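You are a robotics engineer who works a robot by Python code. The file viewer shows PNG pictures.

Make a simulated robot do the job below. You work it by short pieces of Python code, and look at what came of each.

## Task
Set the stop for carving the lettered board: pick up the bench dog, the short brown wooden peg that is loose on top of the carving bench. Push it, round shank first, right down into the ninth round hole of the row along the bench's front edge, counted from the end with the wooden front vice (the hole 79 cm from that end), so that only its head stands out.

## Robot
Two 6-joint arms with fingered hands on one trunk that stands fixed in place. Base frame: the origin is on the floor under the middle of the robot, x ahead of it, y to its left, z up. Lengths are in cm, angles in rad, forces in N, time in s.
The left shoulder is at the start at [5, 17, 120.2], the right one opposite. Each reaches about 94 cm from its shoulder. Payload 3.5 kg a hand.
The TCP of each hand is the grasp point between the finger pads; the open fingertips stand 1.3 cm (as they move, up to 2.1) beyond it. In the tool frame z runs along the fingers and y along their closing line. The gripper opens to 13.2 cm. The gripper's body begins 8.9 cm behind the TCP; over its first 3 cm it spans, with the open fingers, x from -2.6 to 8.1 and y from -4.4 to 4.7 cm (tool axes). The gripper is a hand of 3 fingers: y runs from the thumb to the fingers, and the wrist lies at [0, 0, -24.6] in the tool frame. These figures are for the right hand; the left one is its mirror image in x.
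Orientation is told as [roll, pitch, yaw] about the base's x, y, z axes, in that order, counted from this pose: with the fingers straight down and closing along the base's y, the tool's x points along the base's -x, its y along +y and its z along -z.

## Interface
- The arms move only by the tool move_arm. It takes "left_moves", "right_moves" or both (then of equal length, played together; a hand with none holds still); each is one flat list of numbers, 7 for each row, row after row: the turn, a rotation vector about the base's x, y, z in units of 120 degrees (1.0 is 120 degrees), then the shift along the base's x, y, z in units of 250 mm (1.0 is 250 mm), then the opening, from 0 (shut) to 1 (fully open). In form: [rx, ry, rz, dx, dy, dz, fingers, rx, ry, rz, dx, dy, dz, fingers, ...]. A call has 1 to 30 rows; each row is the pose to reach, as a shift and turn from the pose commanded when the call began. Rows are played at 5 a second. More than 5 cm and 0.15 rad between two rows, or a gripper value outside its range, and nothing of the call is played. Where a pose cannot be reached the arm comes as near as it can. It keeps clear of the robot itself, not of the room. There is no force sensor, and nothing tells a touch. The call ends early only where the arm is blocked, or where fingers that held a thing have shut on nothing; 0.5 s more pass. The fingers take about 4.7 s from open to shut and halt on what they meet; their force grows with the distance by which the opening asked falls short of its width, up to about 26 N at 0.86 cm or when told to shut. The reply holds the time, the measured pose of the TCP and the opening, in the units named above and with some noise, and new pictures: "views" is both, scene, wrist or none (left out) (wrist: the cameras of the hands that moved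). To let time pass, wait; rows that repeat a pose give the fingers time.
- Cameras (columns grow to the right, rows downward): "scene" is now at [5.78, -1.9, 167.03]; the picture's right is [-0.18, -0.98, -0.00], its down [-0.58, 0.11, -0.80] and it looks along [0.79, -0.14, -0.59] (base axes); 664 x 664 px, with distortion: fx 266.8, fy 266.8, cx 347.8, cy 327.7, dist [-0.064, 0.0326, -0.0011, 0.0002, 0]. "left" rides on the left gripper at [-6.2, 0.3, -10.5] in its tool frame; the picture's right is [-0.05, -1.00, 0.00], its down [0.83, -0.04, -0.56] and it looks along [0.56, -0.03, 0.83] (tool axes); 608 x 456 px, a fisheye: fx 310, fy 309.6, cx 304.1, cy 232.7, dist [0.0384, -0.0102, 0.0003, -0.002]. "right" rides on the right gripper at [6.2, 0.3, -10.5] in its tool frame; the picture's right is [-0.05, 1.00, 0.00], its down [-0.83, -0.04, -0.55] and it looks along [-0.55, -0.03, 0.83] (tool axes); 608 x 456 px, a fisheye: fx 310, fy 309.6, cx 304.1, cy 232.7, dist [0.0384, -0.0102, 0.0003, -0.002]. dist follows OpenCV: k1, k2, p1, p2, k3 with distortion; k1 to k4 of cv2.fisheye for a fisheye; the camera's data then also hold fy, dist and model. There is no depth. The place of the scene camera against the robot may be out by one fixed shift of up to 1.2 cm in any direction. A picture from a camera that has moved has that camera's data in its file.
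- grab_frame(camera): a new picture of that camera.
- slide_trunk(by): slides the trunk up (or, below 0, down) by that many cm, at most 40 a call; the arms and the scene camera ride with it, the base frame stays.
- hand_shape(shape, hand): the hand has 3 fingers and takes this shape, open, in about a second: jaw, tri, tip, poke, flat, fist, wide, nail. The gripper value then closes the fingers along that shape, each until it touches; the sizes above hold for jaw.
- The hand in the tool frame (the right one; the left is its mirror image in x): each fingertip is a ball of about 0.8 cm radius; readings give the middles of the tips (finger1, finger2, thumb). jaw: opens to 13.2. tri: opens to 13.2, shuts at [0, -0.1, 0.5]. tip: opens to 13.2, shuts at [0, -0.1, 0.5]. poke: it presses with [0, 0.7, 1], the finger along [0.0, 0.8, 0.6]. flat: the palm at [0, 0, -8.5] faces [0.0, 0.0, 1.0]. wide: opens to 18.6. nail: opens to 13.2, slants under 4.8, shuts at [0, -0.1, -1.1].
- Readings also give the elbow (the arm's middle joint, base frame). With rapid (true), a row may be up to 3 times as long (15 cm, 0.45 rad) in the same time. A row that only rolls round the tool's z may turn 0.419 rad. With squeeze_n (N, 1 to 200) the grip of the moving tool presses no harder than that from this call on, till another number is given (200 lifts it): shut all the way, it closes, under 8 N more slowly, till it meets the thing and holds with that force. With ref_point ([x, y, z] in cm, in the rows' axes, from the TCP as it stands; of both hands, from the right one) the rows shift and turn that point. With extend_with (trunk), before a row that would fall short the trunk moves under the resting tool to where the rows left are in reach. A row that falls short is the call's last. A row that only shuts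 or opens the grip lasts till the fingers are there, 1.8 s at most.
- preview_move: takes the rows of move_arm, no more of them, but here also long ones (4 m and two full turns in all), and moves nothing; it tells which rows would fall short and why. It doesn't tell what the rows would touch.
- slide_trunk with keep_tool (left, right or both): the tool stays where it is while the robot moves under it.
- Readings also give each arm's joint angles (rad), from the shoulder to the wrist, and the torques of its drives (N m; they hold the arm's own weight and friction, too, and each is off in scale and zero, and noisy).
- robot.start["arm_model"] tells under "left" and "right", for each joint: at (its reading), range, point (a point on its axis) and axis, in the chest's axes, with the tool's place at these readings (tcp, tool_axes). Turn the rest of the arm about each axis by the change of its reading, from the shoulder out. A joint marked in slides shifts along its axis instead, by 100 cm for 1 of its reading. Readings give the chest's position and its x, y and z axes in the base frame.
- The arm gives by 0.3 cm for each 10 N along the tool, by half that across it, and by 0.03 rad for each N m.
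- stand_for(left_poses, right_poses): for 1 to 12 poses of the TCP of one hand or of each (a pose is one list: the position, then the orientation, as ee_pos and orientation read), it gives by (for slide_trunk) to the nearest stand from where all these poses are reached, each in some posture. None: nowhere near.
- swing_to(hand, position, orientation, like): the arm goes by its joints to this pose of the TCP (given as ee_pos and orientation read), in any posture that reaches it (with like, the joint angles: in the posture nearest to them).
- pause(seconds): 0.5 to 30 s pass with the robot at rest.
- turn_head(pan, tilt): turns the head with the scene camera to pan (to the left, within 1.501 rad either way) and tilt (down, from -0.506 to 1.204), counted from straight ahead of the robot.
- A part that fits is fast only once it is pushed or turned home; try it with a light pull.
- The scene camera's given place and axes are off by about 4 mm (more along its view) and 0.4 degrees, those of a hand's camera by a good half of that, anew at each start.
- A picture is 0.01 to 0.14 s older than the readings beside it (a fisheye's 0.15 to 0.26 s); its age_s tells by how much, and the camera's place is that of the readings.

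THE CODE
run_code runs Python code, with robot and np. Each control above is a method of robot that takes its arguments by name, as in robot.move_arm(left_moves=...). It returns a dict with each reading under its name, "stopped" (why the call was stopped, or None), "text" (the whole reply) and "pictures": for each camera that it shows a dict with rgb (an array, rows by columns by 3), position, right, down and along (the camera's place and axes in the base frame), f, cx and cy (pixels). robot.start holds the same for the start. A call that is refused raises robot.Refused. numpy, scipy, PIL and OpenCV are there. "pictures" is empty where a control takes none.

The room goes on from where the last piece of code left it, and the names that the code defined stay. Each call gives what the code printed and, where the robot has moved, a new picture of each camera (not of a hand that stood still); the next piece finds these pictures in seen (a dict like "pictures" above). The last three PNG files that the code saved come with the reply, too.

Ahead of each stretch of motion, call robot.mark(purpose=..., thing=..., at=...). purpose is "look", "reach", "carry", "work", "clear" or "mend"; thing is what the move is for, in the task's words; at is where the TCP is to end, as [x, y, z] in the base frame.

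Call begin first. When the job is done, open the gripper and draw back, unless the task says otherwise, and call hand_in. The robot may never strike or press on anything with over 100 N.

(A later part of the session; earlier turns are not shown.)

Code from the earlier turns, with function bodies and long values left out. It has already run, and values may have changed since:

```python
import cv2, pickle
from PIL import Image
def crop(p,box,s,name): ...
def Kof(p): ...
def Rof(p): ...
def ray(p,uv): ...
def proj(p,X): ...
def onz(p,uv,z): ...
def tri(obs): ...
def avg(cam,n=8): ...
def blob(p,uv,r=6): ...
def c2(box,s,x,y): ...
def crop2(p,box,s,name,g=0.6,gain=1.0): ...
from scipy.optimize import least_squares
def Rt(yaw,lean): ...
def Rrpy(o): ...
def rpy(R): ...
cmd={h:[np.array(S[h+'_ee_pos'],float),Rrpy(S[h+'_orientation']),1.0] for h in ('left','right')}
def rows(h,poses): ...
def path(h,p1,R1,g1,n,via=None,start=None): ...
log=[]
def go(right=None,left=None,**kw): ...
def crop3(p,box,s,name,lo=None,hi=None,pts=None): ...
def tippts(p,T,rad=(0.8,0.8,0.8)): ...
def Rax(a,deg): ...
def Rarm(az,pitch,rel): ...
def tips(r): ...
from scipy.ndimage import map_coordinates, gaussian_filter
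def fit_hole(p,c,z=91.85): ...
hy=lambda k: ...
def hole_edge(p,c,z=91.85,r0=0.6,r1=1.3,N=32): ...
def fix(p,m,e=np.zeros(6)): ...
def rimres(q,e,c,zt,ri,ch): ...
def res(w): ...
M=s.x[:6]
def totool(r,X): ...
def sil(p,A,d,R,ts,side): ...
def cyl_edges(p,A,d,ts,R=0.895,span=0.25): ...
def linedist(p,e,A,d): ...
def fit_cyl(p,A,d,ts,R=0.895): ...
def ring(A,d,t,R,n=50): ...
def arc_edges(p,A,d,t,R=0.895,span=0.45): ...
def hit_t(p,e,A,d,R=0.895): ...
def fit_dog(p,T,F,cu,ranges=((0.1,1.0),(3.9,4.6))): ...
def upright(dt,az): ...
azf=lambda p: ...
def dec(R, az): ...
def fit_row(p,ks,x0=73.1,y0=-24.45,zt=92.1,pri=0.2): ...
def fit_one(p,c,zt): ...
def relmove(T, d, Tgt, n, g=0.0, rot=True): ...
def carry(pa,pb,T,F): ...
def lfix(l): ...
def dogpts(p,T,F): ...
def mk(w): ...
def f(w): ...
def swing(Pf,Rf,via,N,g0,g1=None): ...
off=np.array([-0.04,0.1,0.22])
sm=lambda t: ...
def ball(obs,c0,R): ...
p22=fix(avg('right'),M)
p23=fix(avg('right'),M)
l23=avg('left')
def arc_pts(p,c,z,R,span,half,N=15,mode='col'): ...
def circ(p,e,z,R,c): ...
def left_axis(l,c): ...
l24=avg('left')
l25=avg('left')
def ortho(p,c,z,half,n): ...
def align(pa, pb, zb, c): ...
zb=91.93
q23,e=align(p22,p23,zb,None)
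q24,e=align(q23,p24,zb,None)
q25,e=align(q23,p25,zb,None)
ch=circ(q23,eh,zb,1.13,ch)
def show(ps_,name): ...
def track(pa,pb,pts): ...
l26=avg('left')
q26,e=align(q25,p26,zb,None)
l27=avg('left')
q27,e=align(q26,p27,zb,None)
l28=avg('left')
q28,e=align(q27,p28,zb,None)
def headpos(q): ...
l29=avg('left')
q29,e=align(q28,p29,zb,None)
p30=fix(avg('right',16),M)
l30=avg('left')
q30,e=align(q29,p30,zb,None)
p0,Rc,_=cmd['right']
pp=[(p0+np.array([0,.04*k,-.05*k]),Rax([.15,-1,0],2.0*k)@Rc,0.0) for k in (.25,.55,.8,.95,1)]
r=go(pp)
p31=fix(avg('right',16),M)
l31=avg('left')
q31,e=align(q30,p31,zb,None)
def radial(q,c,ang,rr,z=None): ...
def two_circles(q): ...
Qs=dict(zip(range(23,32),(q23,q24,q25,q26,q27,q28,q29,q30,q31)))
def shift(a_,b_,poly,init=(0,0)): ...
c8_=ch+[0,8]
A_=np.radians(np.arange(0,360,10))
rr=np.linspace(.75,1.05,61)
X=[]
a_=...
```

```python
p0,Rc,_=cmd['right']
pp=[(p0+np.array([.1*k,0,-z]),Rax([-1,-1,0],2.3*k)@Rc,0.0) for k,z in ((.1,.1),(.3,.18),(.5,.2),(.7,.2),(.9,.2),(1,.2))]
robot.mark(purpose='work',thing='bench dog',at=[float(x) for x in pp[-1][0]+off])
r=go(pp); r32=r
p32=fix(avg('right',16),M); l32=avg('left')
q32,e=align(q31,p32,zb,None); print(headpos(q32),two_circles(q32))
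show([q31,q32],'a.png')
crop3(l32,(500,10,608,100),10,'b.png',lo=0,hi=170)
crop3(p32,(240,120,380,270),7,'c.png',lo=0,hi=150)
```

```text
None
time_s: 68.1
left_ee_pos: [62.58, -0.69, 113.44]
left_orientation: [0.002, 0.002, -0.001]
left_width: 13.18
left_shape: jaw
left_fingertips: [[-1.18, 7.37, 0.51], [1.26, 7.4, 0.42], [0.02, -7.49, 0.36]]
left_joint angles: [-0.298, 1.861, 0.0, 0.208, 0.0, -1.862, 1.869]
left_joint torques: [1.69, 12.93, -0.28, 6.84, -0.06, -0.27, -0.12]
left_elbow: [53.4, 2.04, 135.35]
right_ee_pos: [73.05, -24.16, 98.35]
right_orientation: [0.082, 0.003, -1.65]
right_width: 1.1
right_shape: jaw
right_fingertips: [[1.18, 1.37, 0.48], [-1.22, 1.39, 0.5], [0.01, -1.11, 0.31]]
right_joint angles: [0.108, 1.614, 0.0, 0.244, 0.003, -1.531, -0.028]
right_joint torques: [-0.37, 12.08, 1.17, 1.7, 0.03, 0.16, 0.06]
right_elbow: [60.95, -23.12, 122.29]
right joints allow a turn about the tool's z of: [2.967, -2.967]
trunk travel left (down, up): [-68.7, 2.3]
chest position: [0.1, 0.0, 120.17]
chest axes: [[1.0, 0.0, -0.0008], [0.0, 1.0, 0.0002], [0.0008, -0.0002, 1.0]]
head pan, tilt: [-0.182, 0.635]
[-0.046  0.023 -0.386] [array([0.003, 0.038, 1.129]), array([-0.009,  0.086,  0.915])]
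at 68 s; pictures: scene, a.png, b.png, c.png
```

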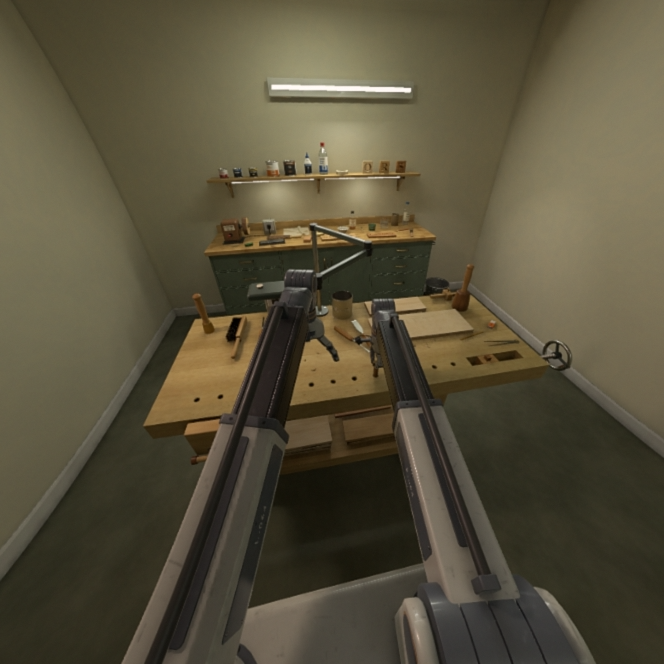

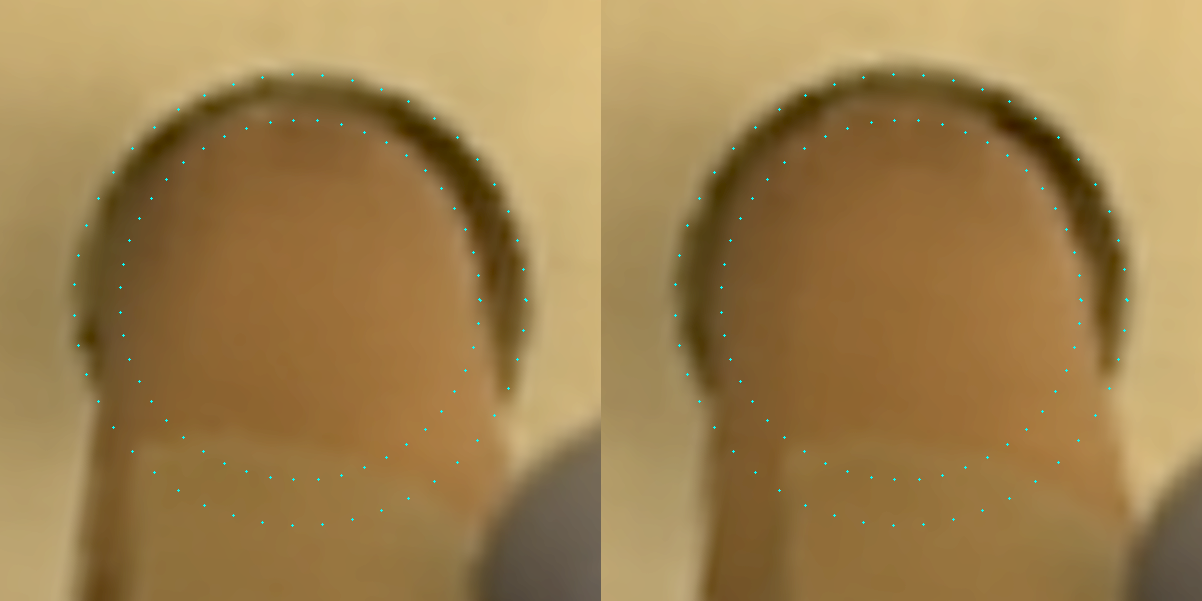

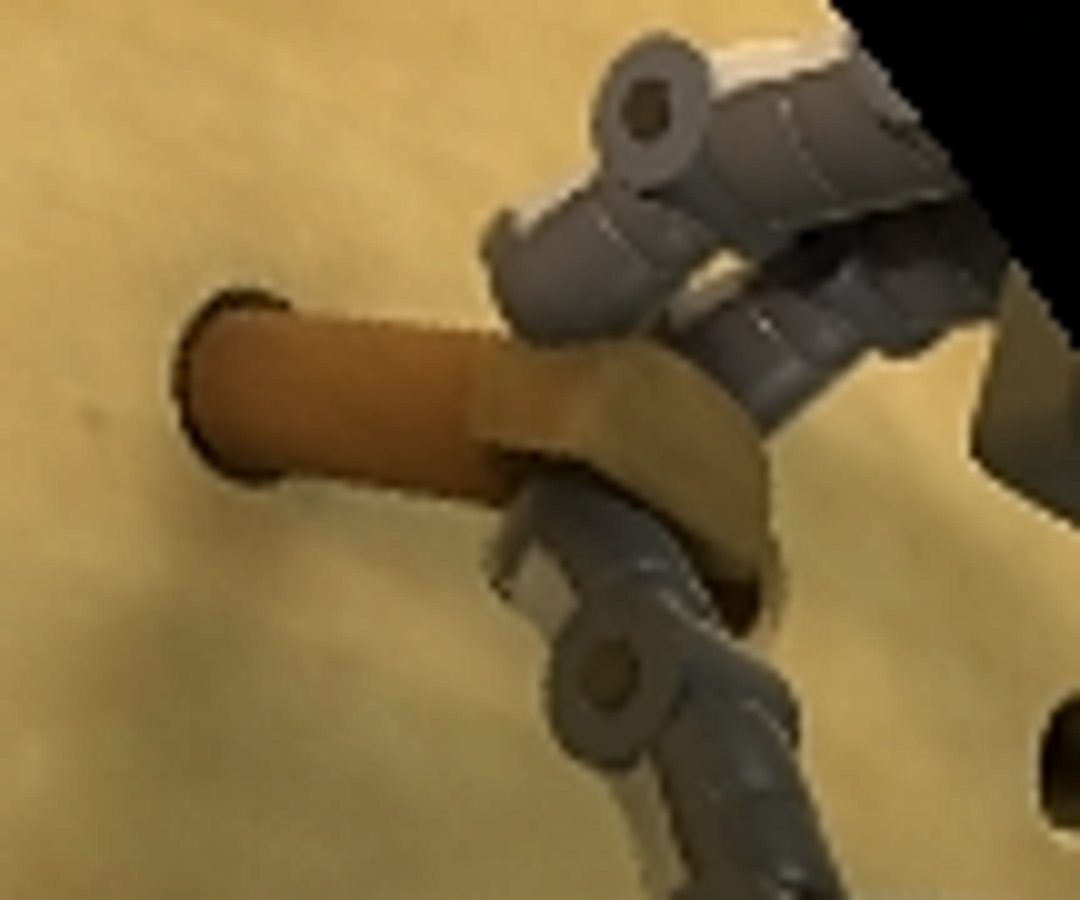

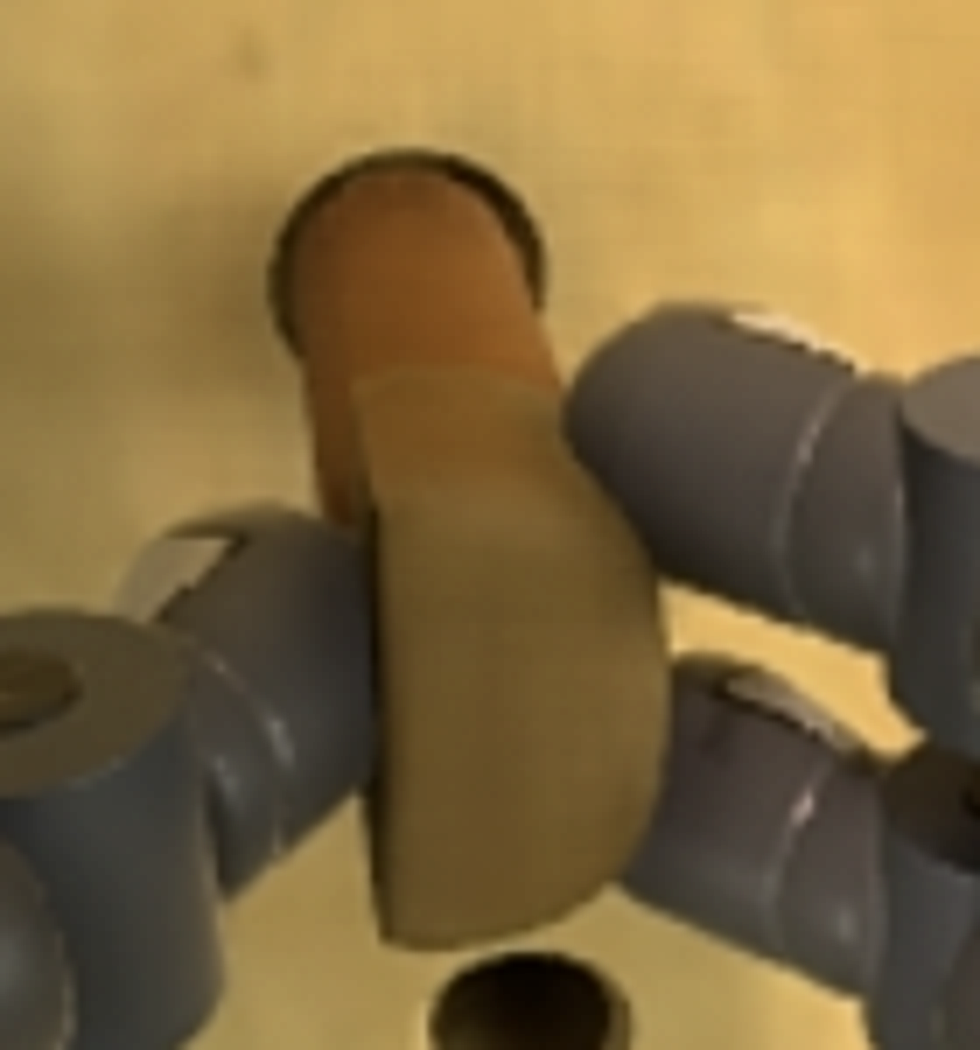

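```python
p0,Rc,_=cmd['right']
pp=[(p0+np.array([-.1*k,-.22*k,0]),Rax([-1,0,0],0.8*k)@Rc,0.0) for k in (.2,.45,.7,.9,1)]
robot.mark(purpose='work',thing='bench dog',at=[float(x) for x in pp[-1][0]+off])
r=go(pp); r33=r
p33=fix(avg('right',16),M); l33=avg('left')
q33,e=align(q32,p33,zb,None); print(headpos(q33),two_circles(q33))
show([q32,q33],'a.png')
crop3(l33,(500,10,608,100),10,'b.png',lo=0,hi=170)
crop3(p33,(240,120,380,270),7,'c.png',lo=0,hi=150)
```

```text
None
time_s: 69.2
left_ee_pos: [62.62, -0.69, 113.43]
left_orientation: [0.002, 0.002, -0.001]
left_width: 13.18
left_shape: jaw
left_fingertips: [[-1.18, 7.37, 0.51], [1.26, 7.4, 0.42], [0.02, -7.49, 0.36]]
left_joint angles: [-0.298, 1.861, 0.0, 0.208, 0.0, -1.862, 1.869]
left_joint torques: [1.83, 12.79, -0.3, 6.76, -0.06, -0.27, -0.07]
left_elbow: [53.4, 2.04, 135.35]
right_ee_pos: [73.26, -24.5, 98.12]
right_orientation: [0.087, -0.007, -1.653]
right_width: 1.1
right_shape: jaw
right_fingertips: [[1.18, 1.37, 0.48], [-1.22, 1.39, 0.5], [0.01, -1.11, 0.31]]
right_joint angles: [0.108, 1.609, 0.0, 0.243, -0.005, -1.52, -0.028]
right_joint torques: [1.14, 16.36, 1.15, 2.31, -0.08, 0.19, 0.0]
right_elbow: [60.75, -23.12, 122.75]
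right joints allow a turn about the tool's z of: [2.967, -2.967]
trunk travel left (down, up): [-68.7, 2.3]
chest position: [0.14, 0.0, 120.17]
chest axes: [[1.0, 0.0, -0.0012], [0.0, 1.0, 0.0003], [0.0012, -0.0003, 1.0]]
head pan, tilt: [-0.182, 0.635]
[-0.013 -0.044 -0.636] [array([0.009, 0.008, 1.131]), array([0.085, 0.051, 0.913])]
at 69 s; pictures: scene, right, a.png, b.png, c.png
```

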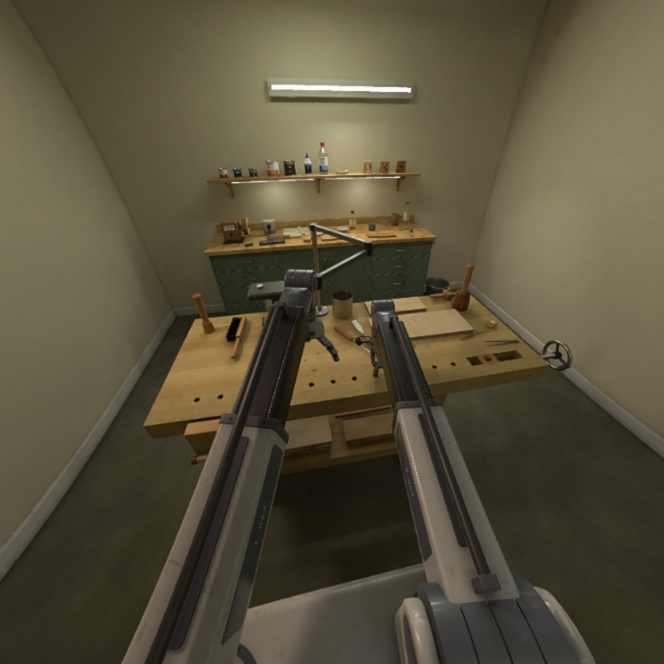

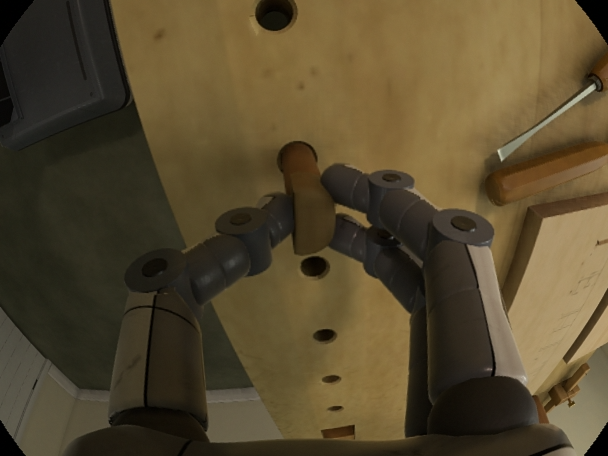

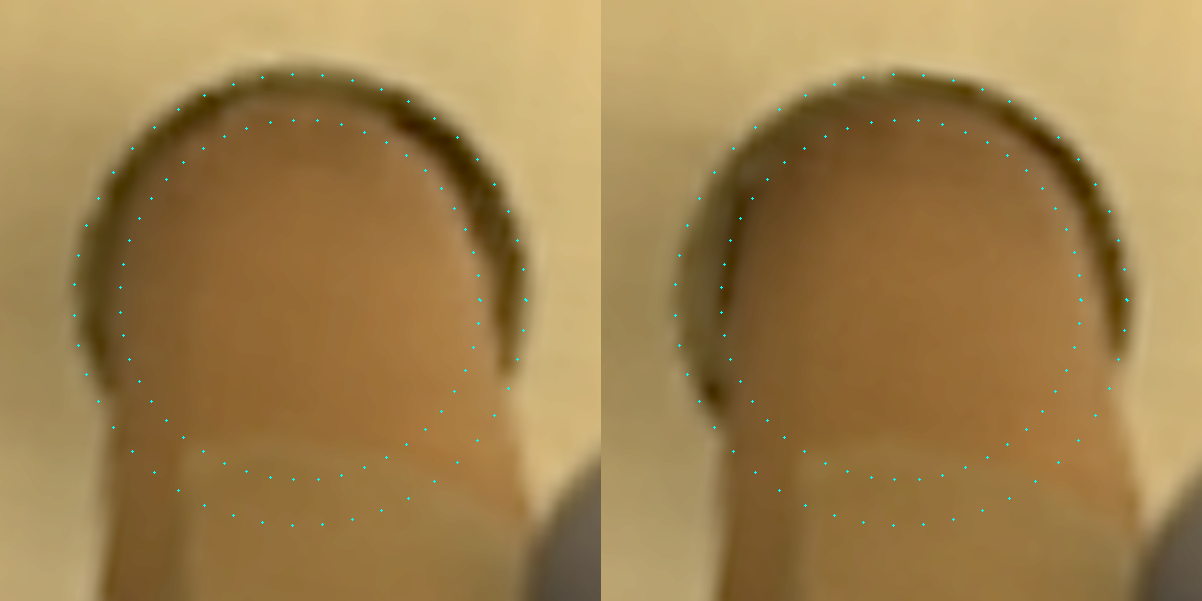

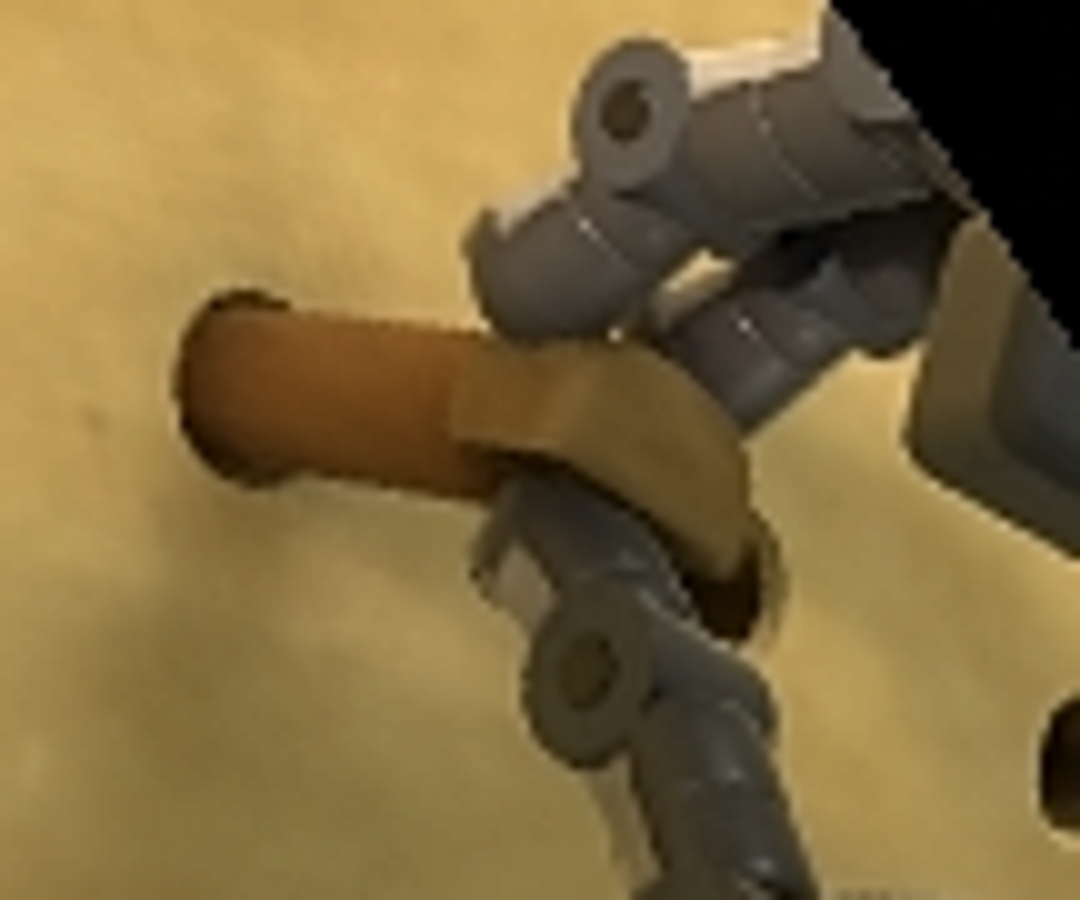

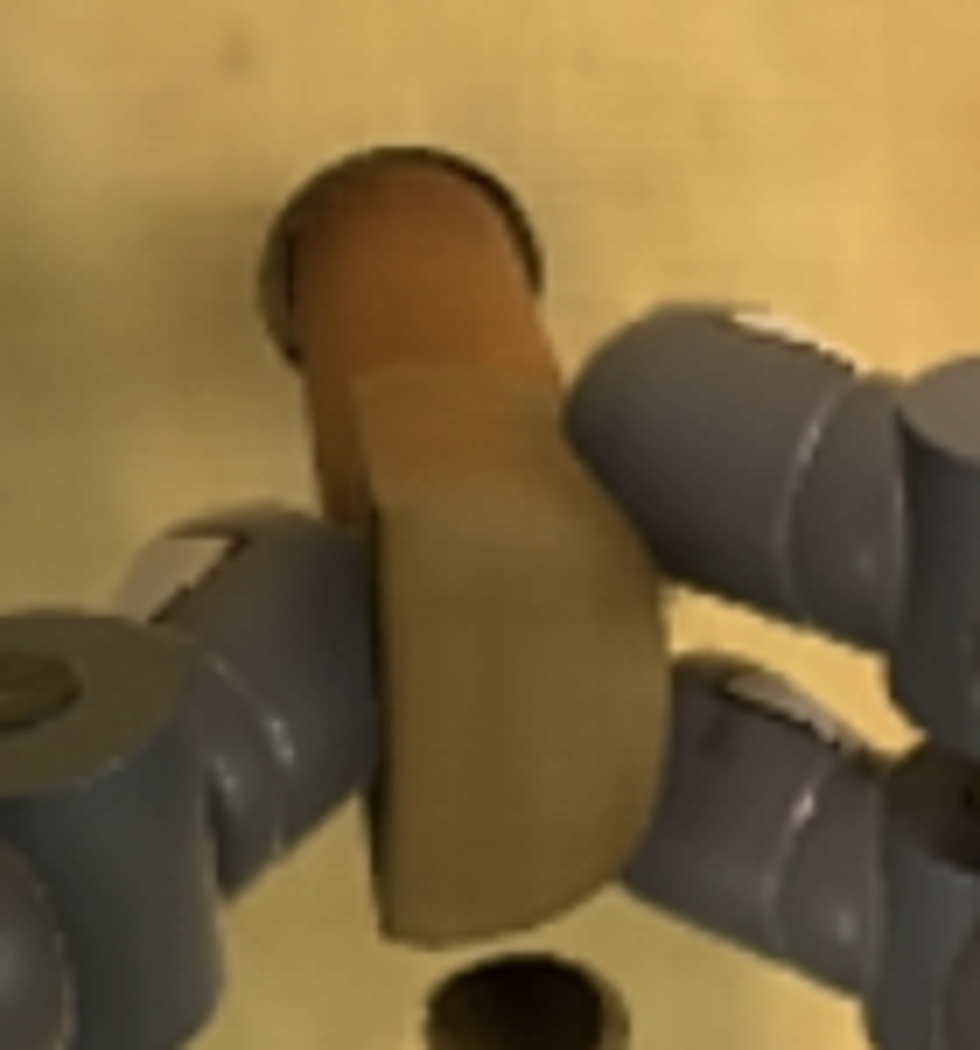

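```python
p0,Rc,_=cmd['right']
pp=[(p0+np.array([-.08*k,.03*k,-z]),Rax([0,1,0],1.2*k)@Rc,0.0) for k,z in ((0,.15),(.1,.4),(.3,.75),(.5,1.15),(.7,1.55),(.9,1.95),(1,2.3),(1,2.5))]
robot.mark(purpose='work',thing='bench dog',at=[float(x) for x in pp[-1][0]+off])
r=go(pp); r34=r
p34=fix(avg('right',16),M); l34=avg('left')
q34,e=align(q33,p34,zb,None); print(headpos(q34))
crop3(l34,(500,10,608,100),10,'b.png',lo=0,hi=170)
crop3(p34,(240,120,380,270),7,'c.png',lo=0,hi=150)
```

```text
None
time_s: 71.1
left_ee_pos: [62.59, -0.66, 113.43]
left_orientation: [0.0, 0.002, -0.001]
left_width: 13.18
left_shape: jaw
left_fingertips: [[-1.18, 7.37, 0.51], [1.26, 7.4, 0.42], [0.02, -7.49, 0.36]]
left_joint angles: [-0.298, 1.861, 0.0, 0.208, 0.0, -1.861, 1.869]
left_joint torques: [1.51, 12.55, -0.39, 6.31, 0.03, -0.29, -0.1]
left_elbow: [53.4, 2.04, 135.35]
right_ee_pos: [72.94, -24.31, 95.92]
right_orientation: [0.069, -0.009, -1.651]
right_width: 1.09
right_shape: jaw
right_fingertips: [[1.18, 1.37, 0.48], [-1.22, 1.39, 0.5], [0.01, -1.11, 0.31]]
right_joint angles: [0.105, 1.576, 0.0, 0.246, -0.007, -1.508, -0.024]
right_joint torques: [1.78, 11.91, 0.37, -0.13, -0.75, 0.1, 0.03]
right_elbow: [61.35, -22.99, 120.4]
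right joints allow a turn about the tool's z of: [2.967, -2.967]
trunk travel left (down, up): [-68.7, 2.3]
chest position: [0.11, 0.04, 120.17]
chest axes: [[1.0, 0.0, -0.0009], [0.0, 1.0, -0.0001], [0.0009, 0.0001, 1.0]]
head pan, tilt: [-0.182, 0.635]
[-0.079 -0.021 -2.654]
at 71 s; pictures: scene, right, b.png, c.png
```

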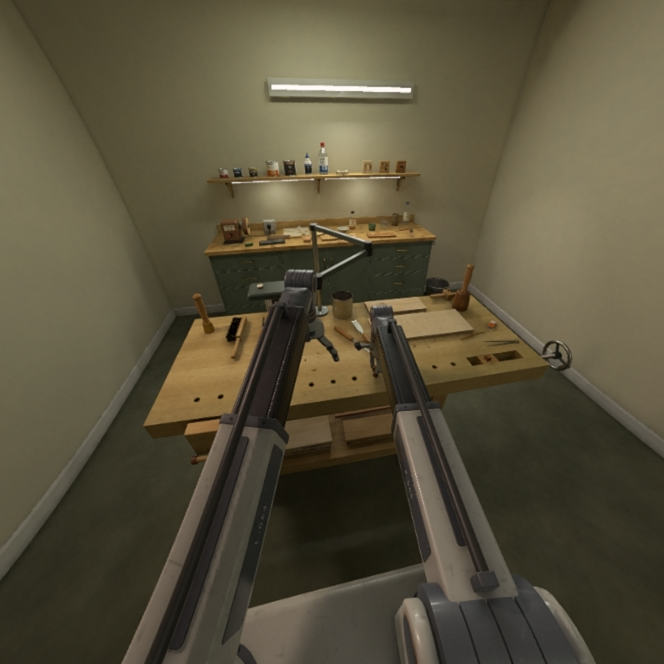

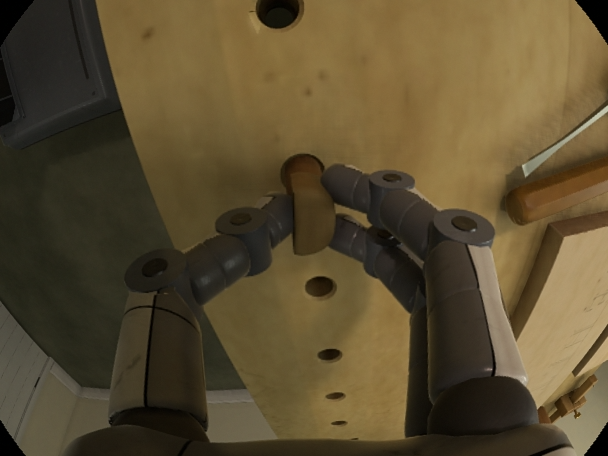

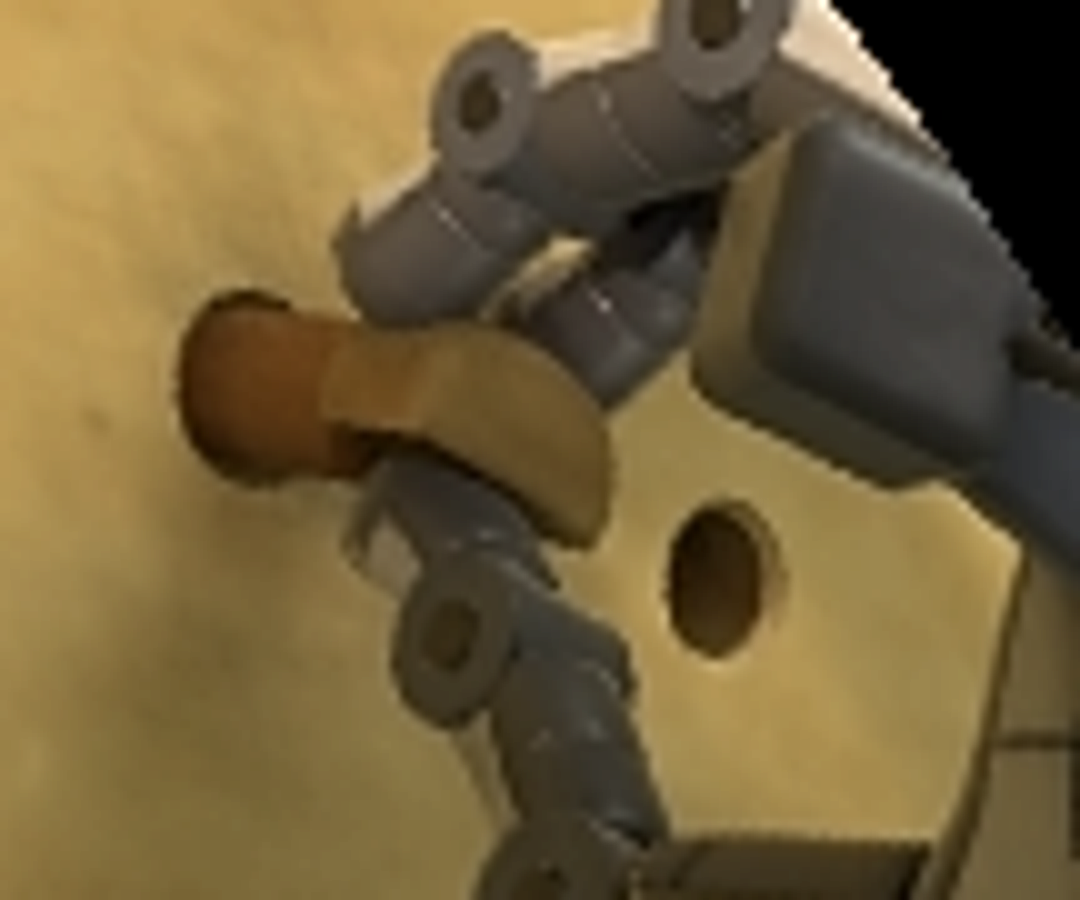

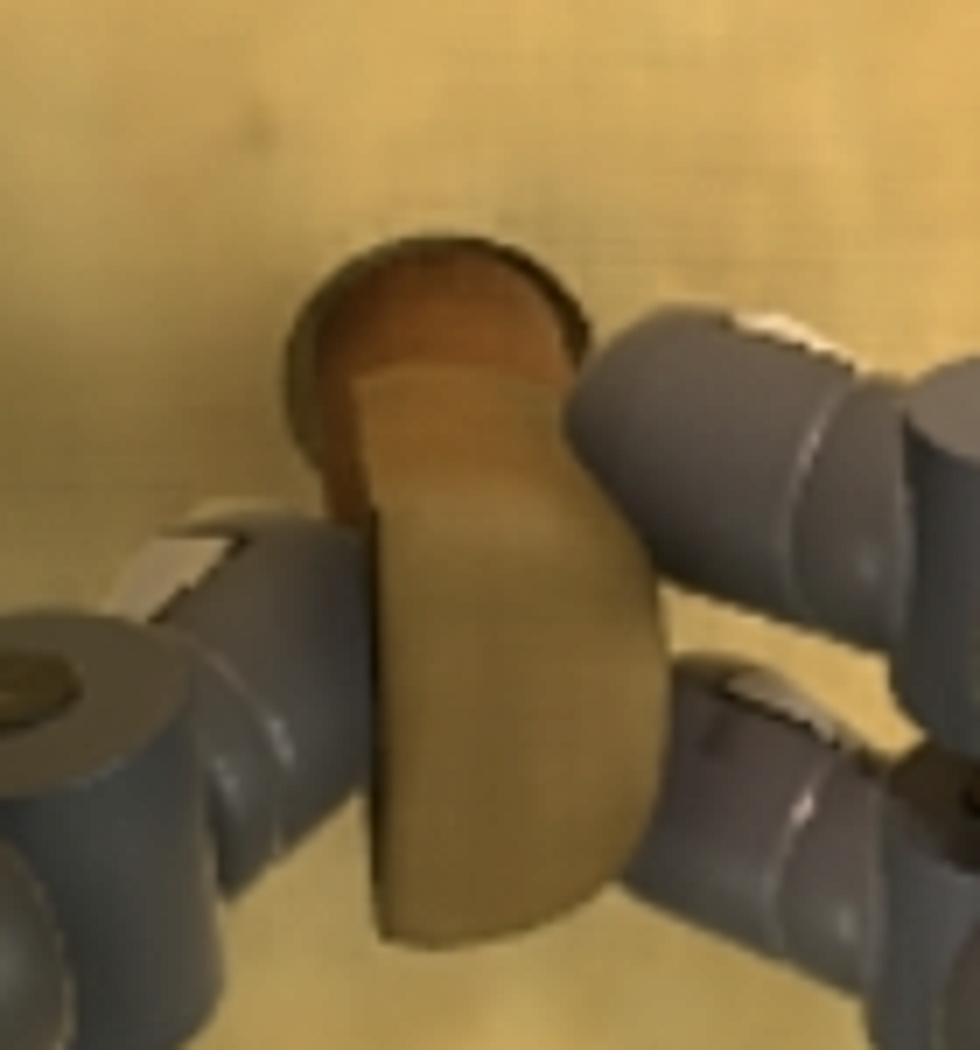

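```python
p0,Rc,_=cmd['right']
pp=[(p0+np.array([0,.22*k,-z]),Rax([1,0,0],0.5*k)@Rc,0.0) for k,z in ((.4,.15),(.8,.45),(1,.85),(1,1.3),(1,1.7),(1,1.98),(1,2.12))]
robot.mark(purpose='work',thing='bench dog',at=[float(x) for x in pp[-1][0]+off])
r=go(pp); r35=r
p35=fix(avg('right',16),M); l35=avg('left')
q35,e=align(q34,p35,zb,None); print(headpos(q35))
crop3(l35,(490,10,598,100),10,'b.png',lo=0,hi=170)
crop3(p35,(240,120,380,270),7,'c.png',lo=0,hi=150)
```

```text
None
time_s: 72.7
left_ee_pos: [62.6, -0.68, 113.43]
left_orientation: [0.002, 0.002, -0.001]
left_width: 13.18
left_shape: jaw
left_fingertips: [[-1.18, 7.37, 0.51], [1.26, 7.4, 0.42], [0.02, -7.49, 0.36]]
left_joint angles: [-0.298, 1.861, 0.0, 0.208, 0.0, -1.861, 1.869]
left_joint torques: [1.49, 12.13, -0.32, 6.77, -0.08, -0.29, -0.06]
left_elbow: [53.4, 2.04, 135.35]
right_ee_pos: [73.02, -24.25, 93.51]
right_orientation: [0.069, 0.0, -1.651]
right_width: 1.09
right_shape: jaw
right_fingertips: [[1.18, 1.37, 0.48], [-1.22, 1.39, 0.5], [0.01, -1.11, 0.31]]
right_joint angles: [0.106, 1.541, 0.0, 0.246, 0.0, -1.473, -0.026]
right_joint torques: [1.72, 14.46, 0.82, -0.11, -0.43, 0.27, 0.02]
right_elbow: [61.41, -22.71, 118.44]
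right joints allow a turn about the tool's z of: [2.967, -2.967]
trunk travel left (down, up): [-68.7, 2.3]
chest position: [0.12, 0.01, 120.17]
chest axes: [[1.0, 0.0, -0.001], [0.0, 1.0, 0.0002], [0.001, -0.0002, 1.0]]
head pan, tilt: [-0.182, 0.635]
[-0.069  0.099 -4.887]
at 73 s; pictures: scene, right, b.png, c.png
```

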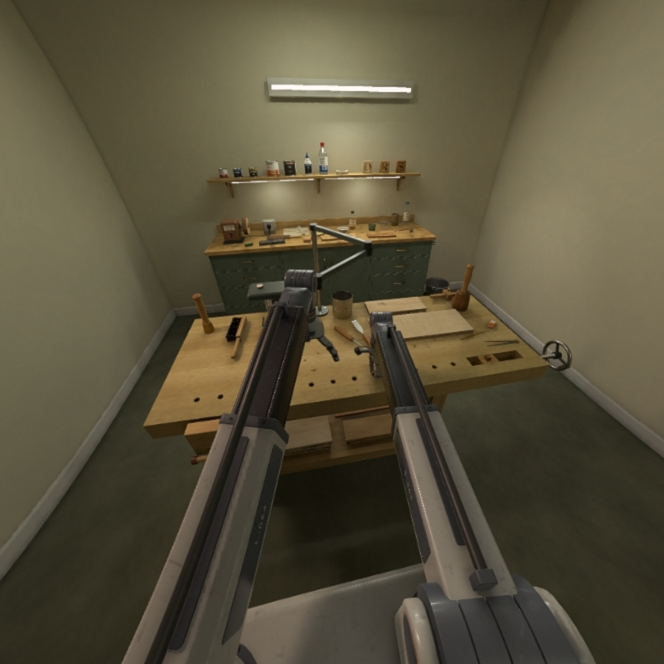

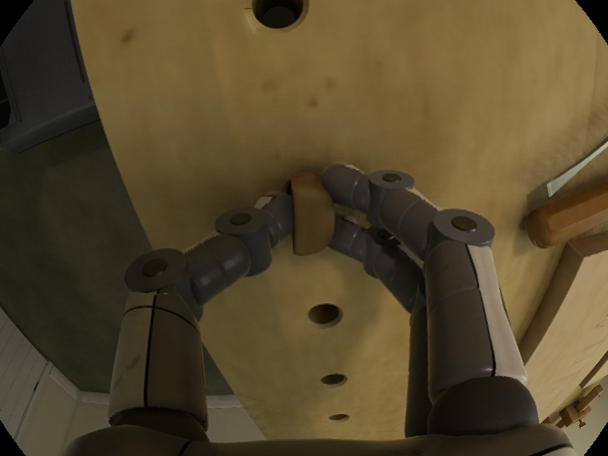

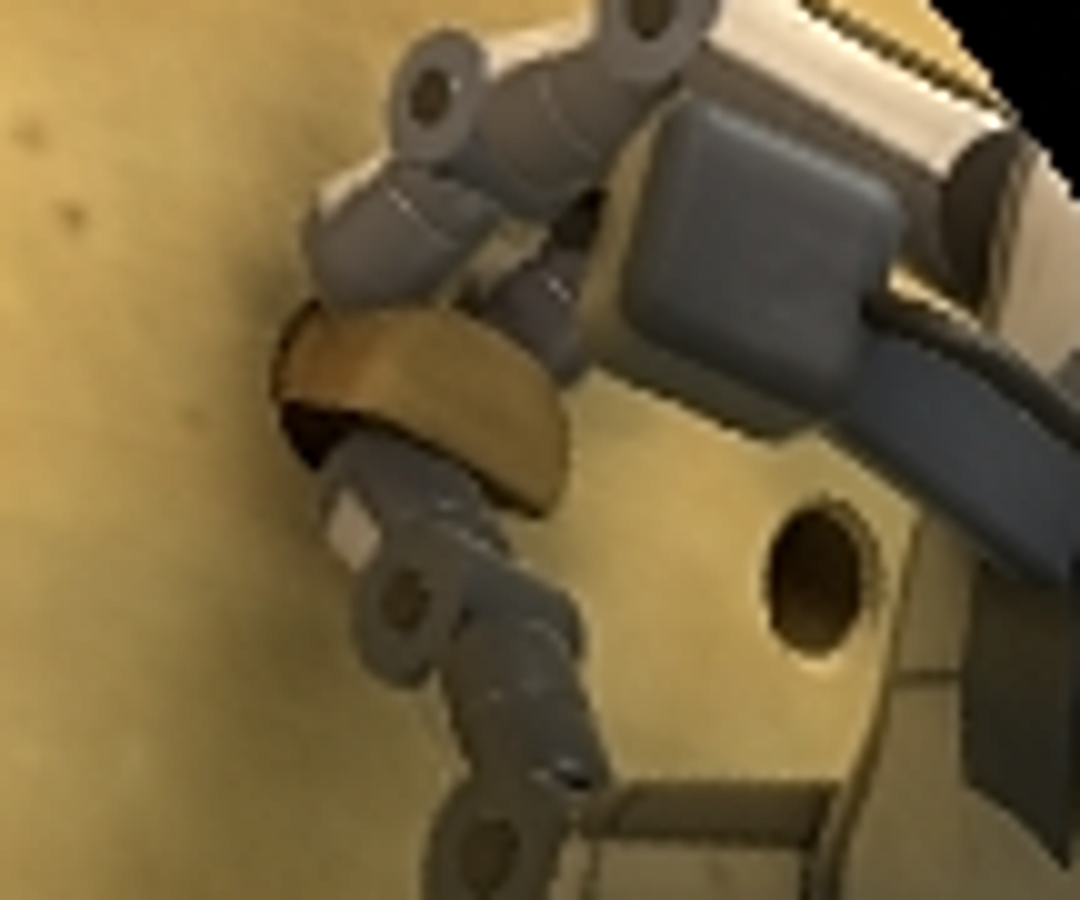

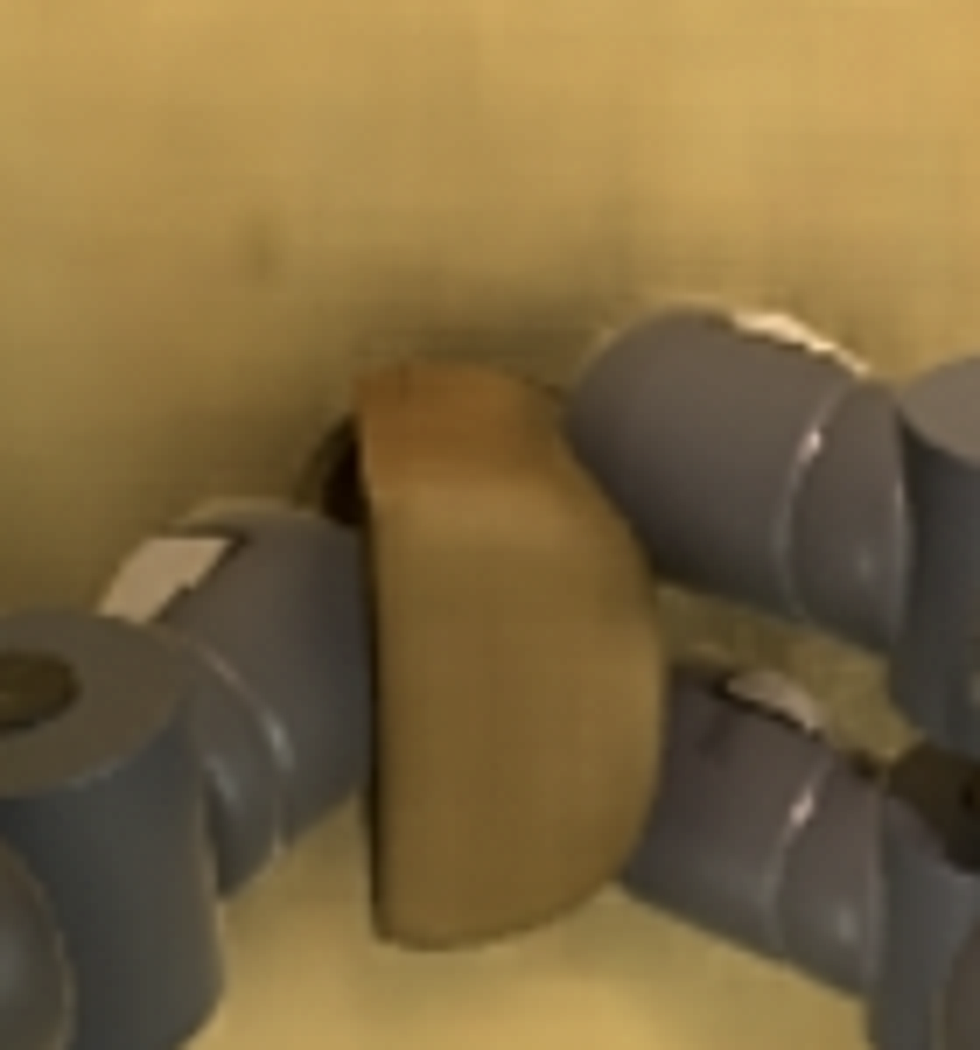

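```python
p0,Rc,_=cmd['right']
pp=[(p0+np.array([0,.08*k,-z]),Rc,0.0) for k,z in ((.5,.15),(1,.35),(1,.55),(1,.7))]
robot.mark(purpose='work',thing='bench dog',at=[float(x) for x in pp[-1][0]+off])
r=go(pp); r36=r
p36=fix(avg('right',16),M); l36=avg('left',16)
q36,e=align(q35,p36,zb,None); print(headpos(q36),shift(p35['rgb'],p36['rgb'],[(288,243),(304,243),(304,260),(288,260)]))
crop3(l36,(490,10,598,100),10,'b.png',lo=0,hi=170)
crop3(p36,(240,120,380,270),7,'c.png',lo=0,hi=150)
```

```text
None
time_s: 73.7
left_ee_pos: [62.56, -0.7, 113.43]
left_orientation: [0.0, 0.002, -0.001]
left_width: 13.18
left_shape: jaw
left_fingertips: [[-1.18, 7.37, 0.51], [1.26, 7.4, 0.42], [0.02, -7.49, 0.36]]
left_joint angles: [-0.298, 1.861, 0.0, 0.208, 0.0, -1.861, 1.869]
left_joint torques: [1.66, 12.57, -0.48, 6.52, -0.03, -0.25, -0.06]
left_elbow: [53.4, 2.04, 135.35]
right_ee_pos: [72.88, -24.22, 93.4]
right_orientation: [0.069, -0.001, -1.652]
right_width: 1.1
right_shape: jaw
right_fingertips: [[1.18, 1.37, 0.48], [-1.22, 1.39, 0.5], [0.01, -1.11, 0.31]]
right_joint angles: [0.105, 1.538, 0.0, 0.246, -0.002, -1.47, -0.024]
right_joint torques: [-1.13, 5.66, 1.12, -0.1, 0.28, 0.18, 0.03]
right_elbow: [60.9, -22.83, 118.57]
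right joints allow a turn about the tool's z of: [2.967, -2.967]
trunk travel left (down, up): [-68.7, 2.3]
chest position: [0.15, -0.14, 120.24]
chest axes: [[1.0, -0.0001, -0.0002], [0.0001, 1.0, 0.0001], [0.0002, -0.0001, 1.0]]
head pan, tilt: [-0.182, 0.635]
[-0.093  0.104 -5.263] [0.4   0.126]
at 74 s; pictures: scene, b.png, c.png
```

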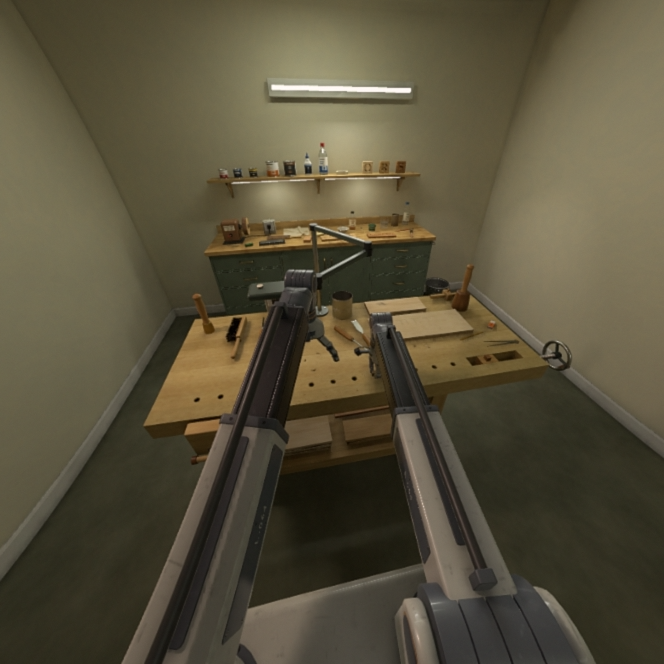

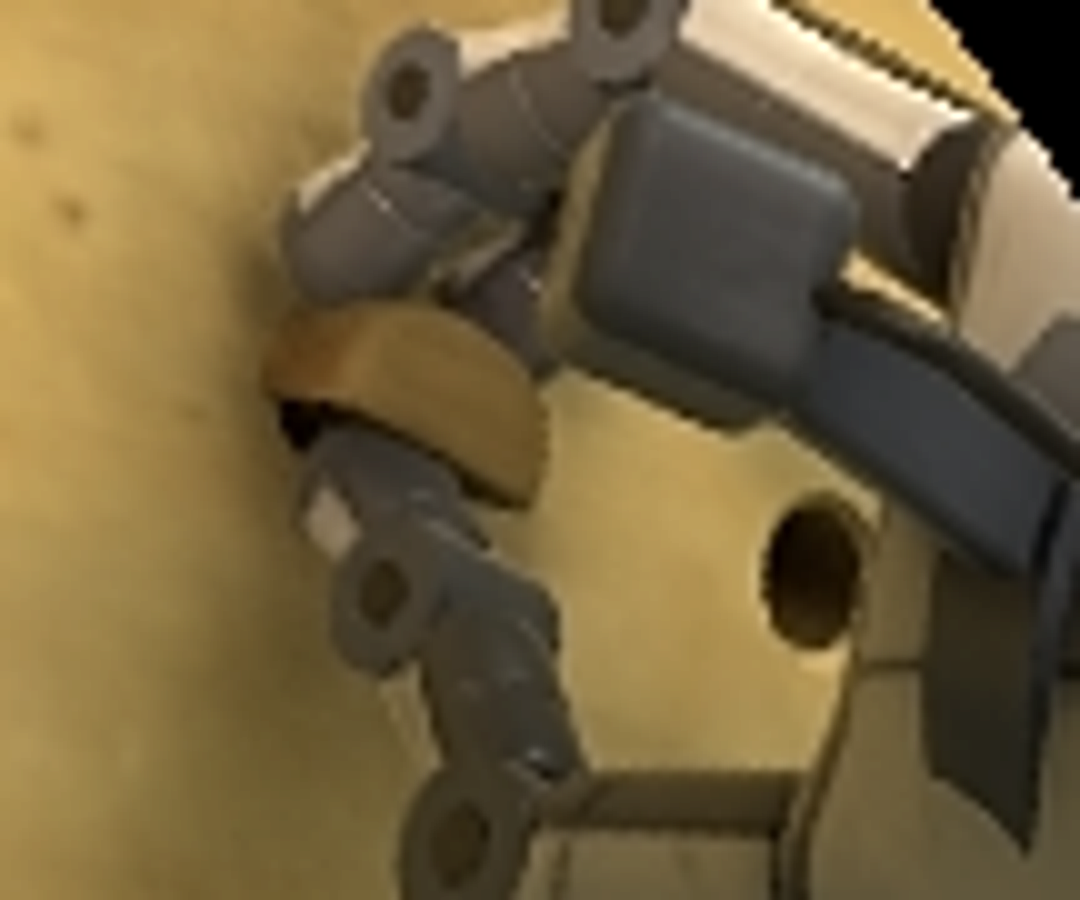

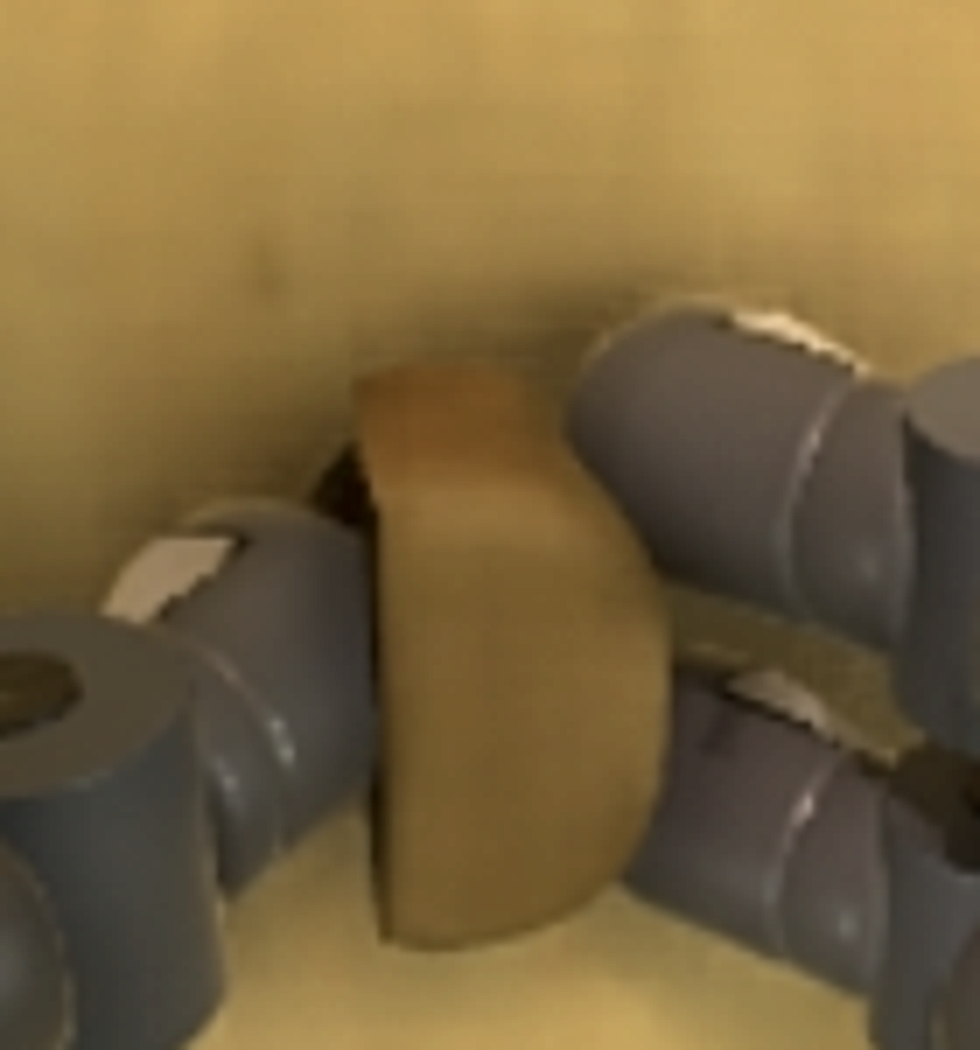

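```python
p0,Rc,_=cmd['right']
pp=[(p0+np.array([0,-.05,z]),Rc,g) for z,g in ((.35,0),(.65,0),(.85,.13),(1.05,.18),(1.2,.23),(1.3,.28),(1.35,.33))]
robot.mark(purpose='clear',thing='bench dog',at=[float(x) for x in pp[-1][0]+off])
r=go(pp); r37=r
p37=fix(avg('right',16),M); l37=avg('left',16)
q37,e=align(q36,p37,zb,None); print(headpos(q37))
crop3(l37,(490,10,598,100),10,'b.png',lo=0,hi=170)
crop3(p37,(240,120,380,270),7,'c.png',lo=0,hi=150)
```

```text
None
time_s: 75.7
left_ee_pos: [62.61, -0.76, 113.33]
left_orientation: [0.002, 0.002, -0.001]
left_width: 13.18
left_shape: jaw
left_fingertips: [[-1.18, 7.37, 0.51], [1.26, 7.4, 0.42], [0.02, -7.49, 0.36]]
left_joint angles: [-0.298, 1.861, 0.0, 0.208, 0.0, -1.862, 1.869]
left_joint torques: [1.24, 13.04, -0.17, 6.44, -0.05, -0.23, -0.04]
left_elbow: [53.4, 2.04, 135.35]
right_ee_pos: [72.96, -24.37, 94.07]
right_orientation: [0.068, 0.0, -1.651]
right_width: 4.24
right_shape: jaw
right_fingertips: [[1.17, 2.88, 0.53], [-1.24, 2.85, 0.63], [-0.03, -3.07, 0.45]]
right_joint angles: [0.108, 1.55, 0.0, 0.246, 0.002, -1.482, -0.026]
right_joint torques: [0.39, 15.17, 1.08, -1.16, -0.07, -0.06, 0.02]
right_elbow: [61.39, -23.18, 118.96]
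right joints allow a turn about the tool's z of: [2.967, -2.967]
trunk travel left (down, up): [-68.7, 2.3]
chest position: [0.09, 0.04, 120.11]
chest axes: [[1.0, 0.0, -0.0012], [0.0, 1.0, 0.0003], [0.0012, -0.0003, 1.0]]
head pan, tilt: [-0.182, 0.635]
[-0.106  0.019 -4.568]
at 76 s; pictures: scene, right, b.png, c.png
```

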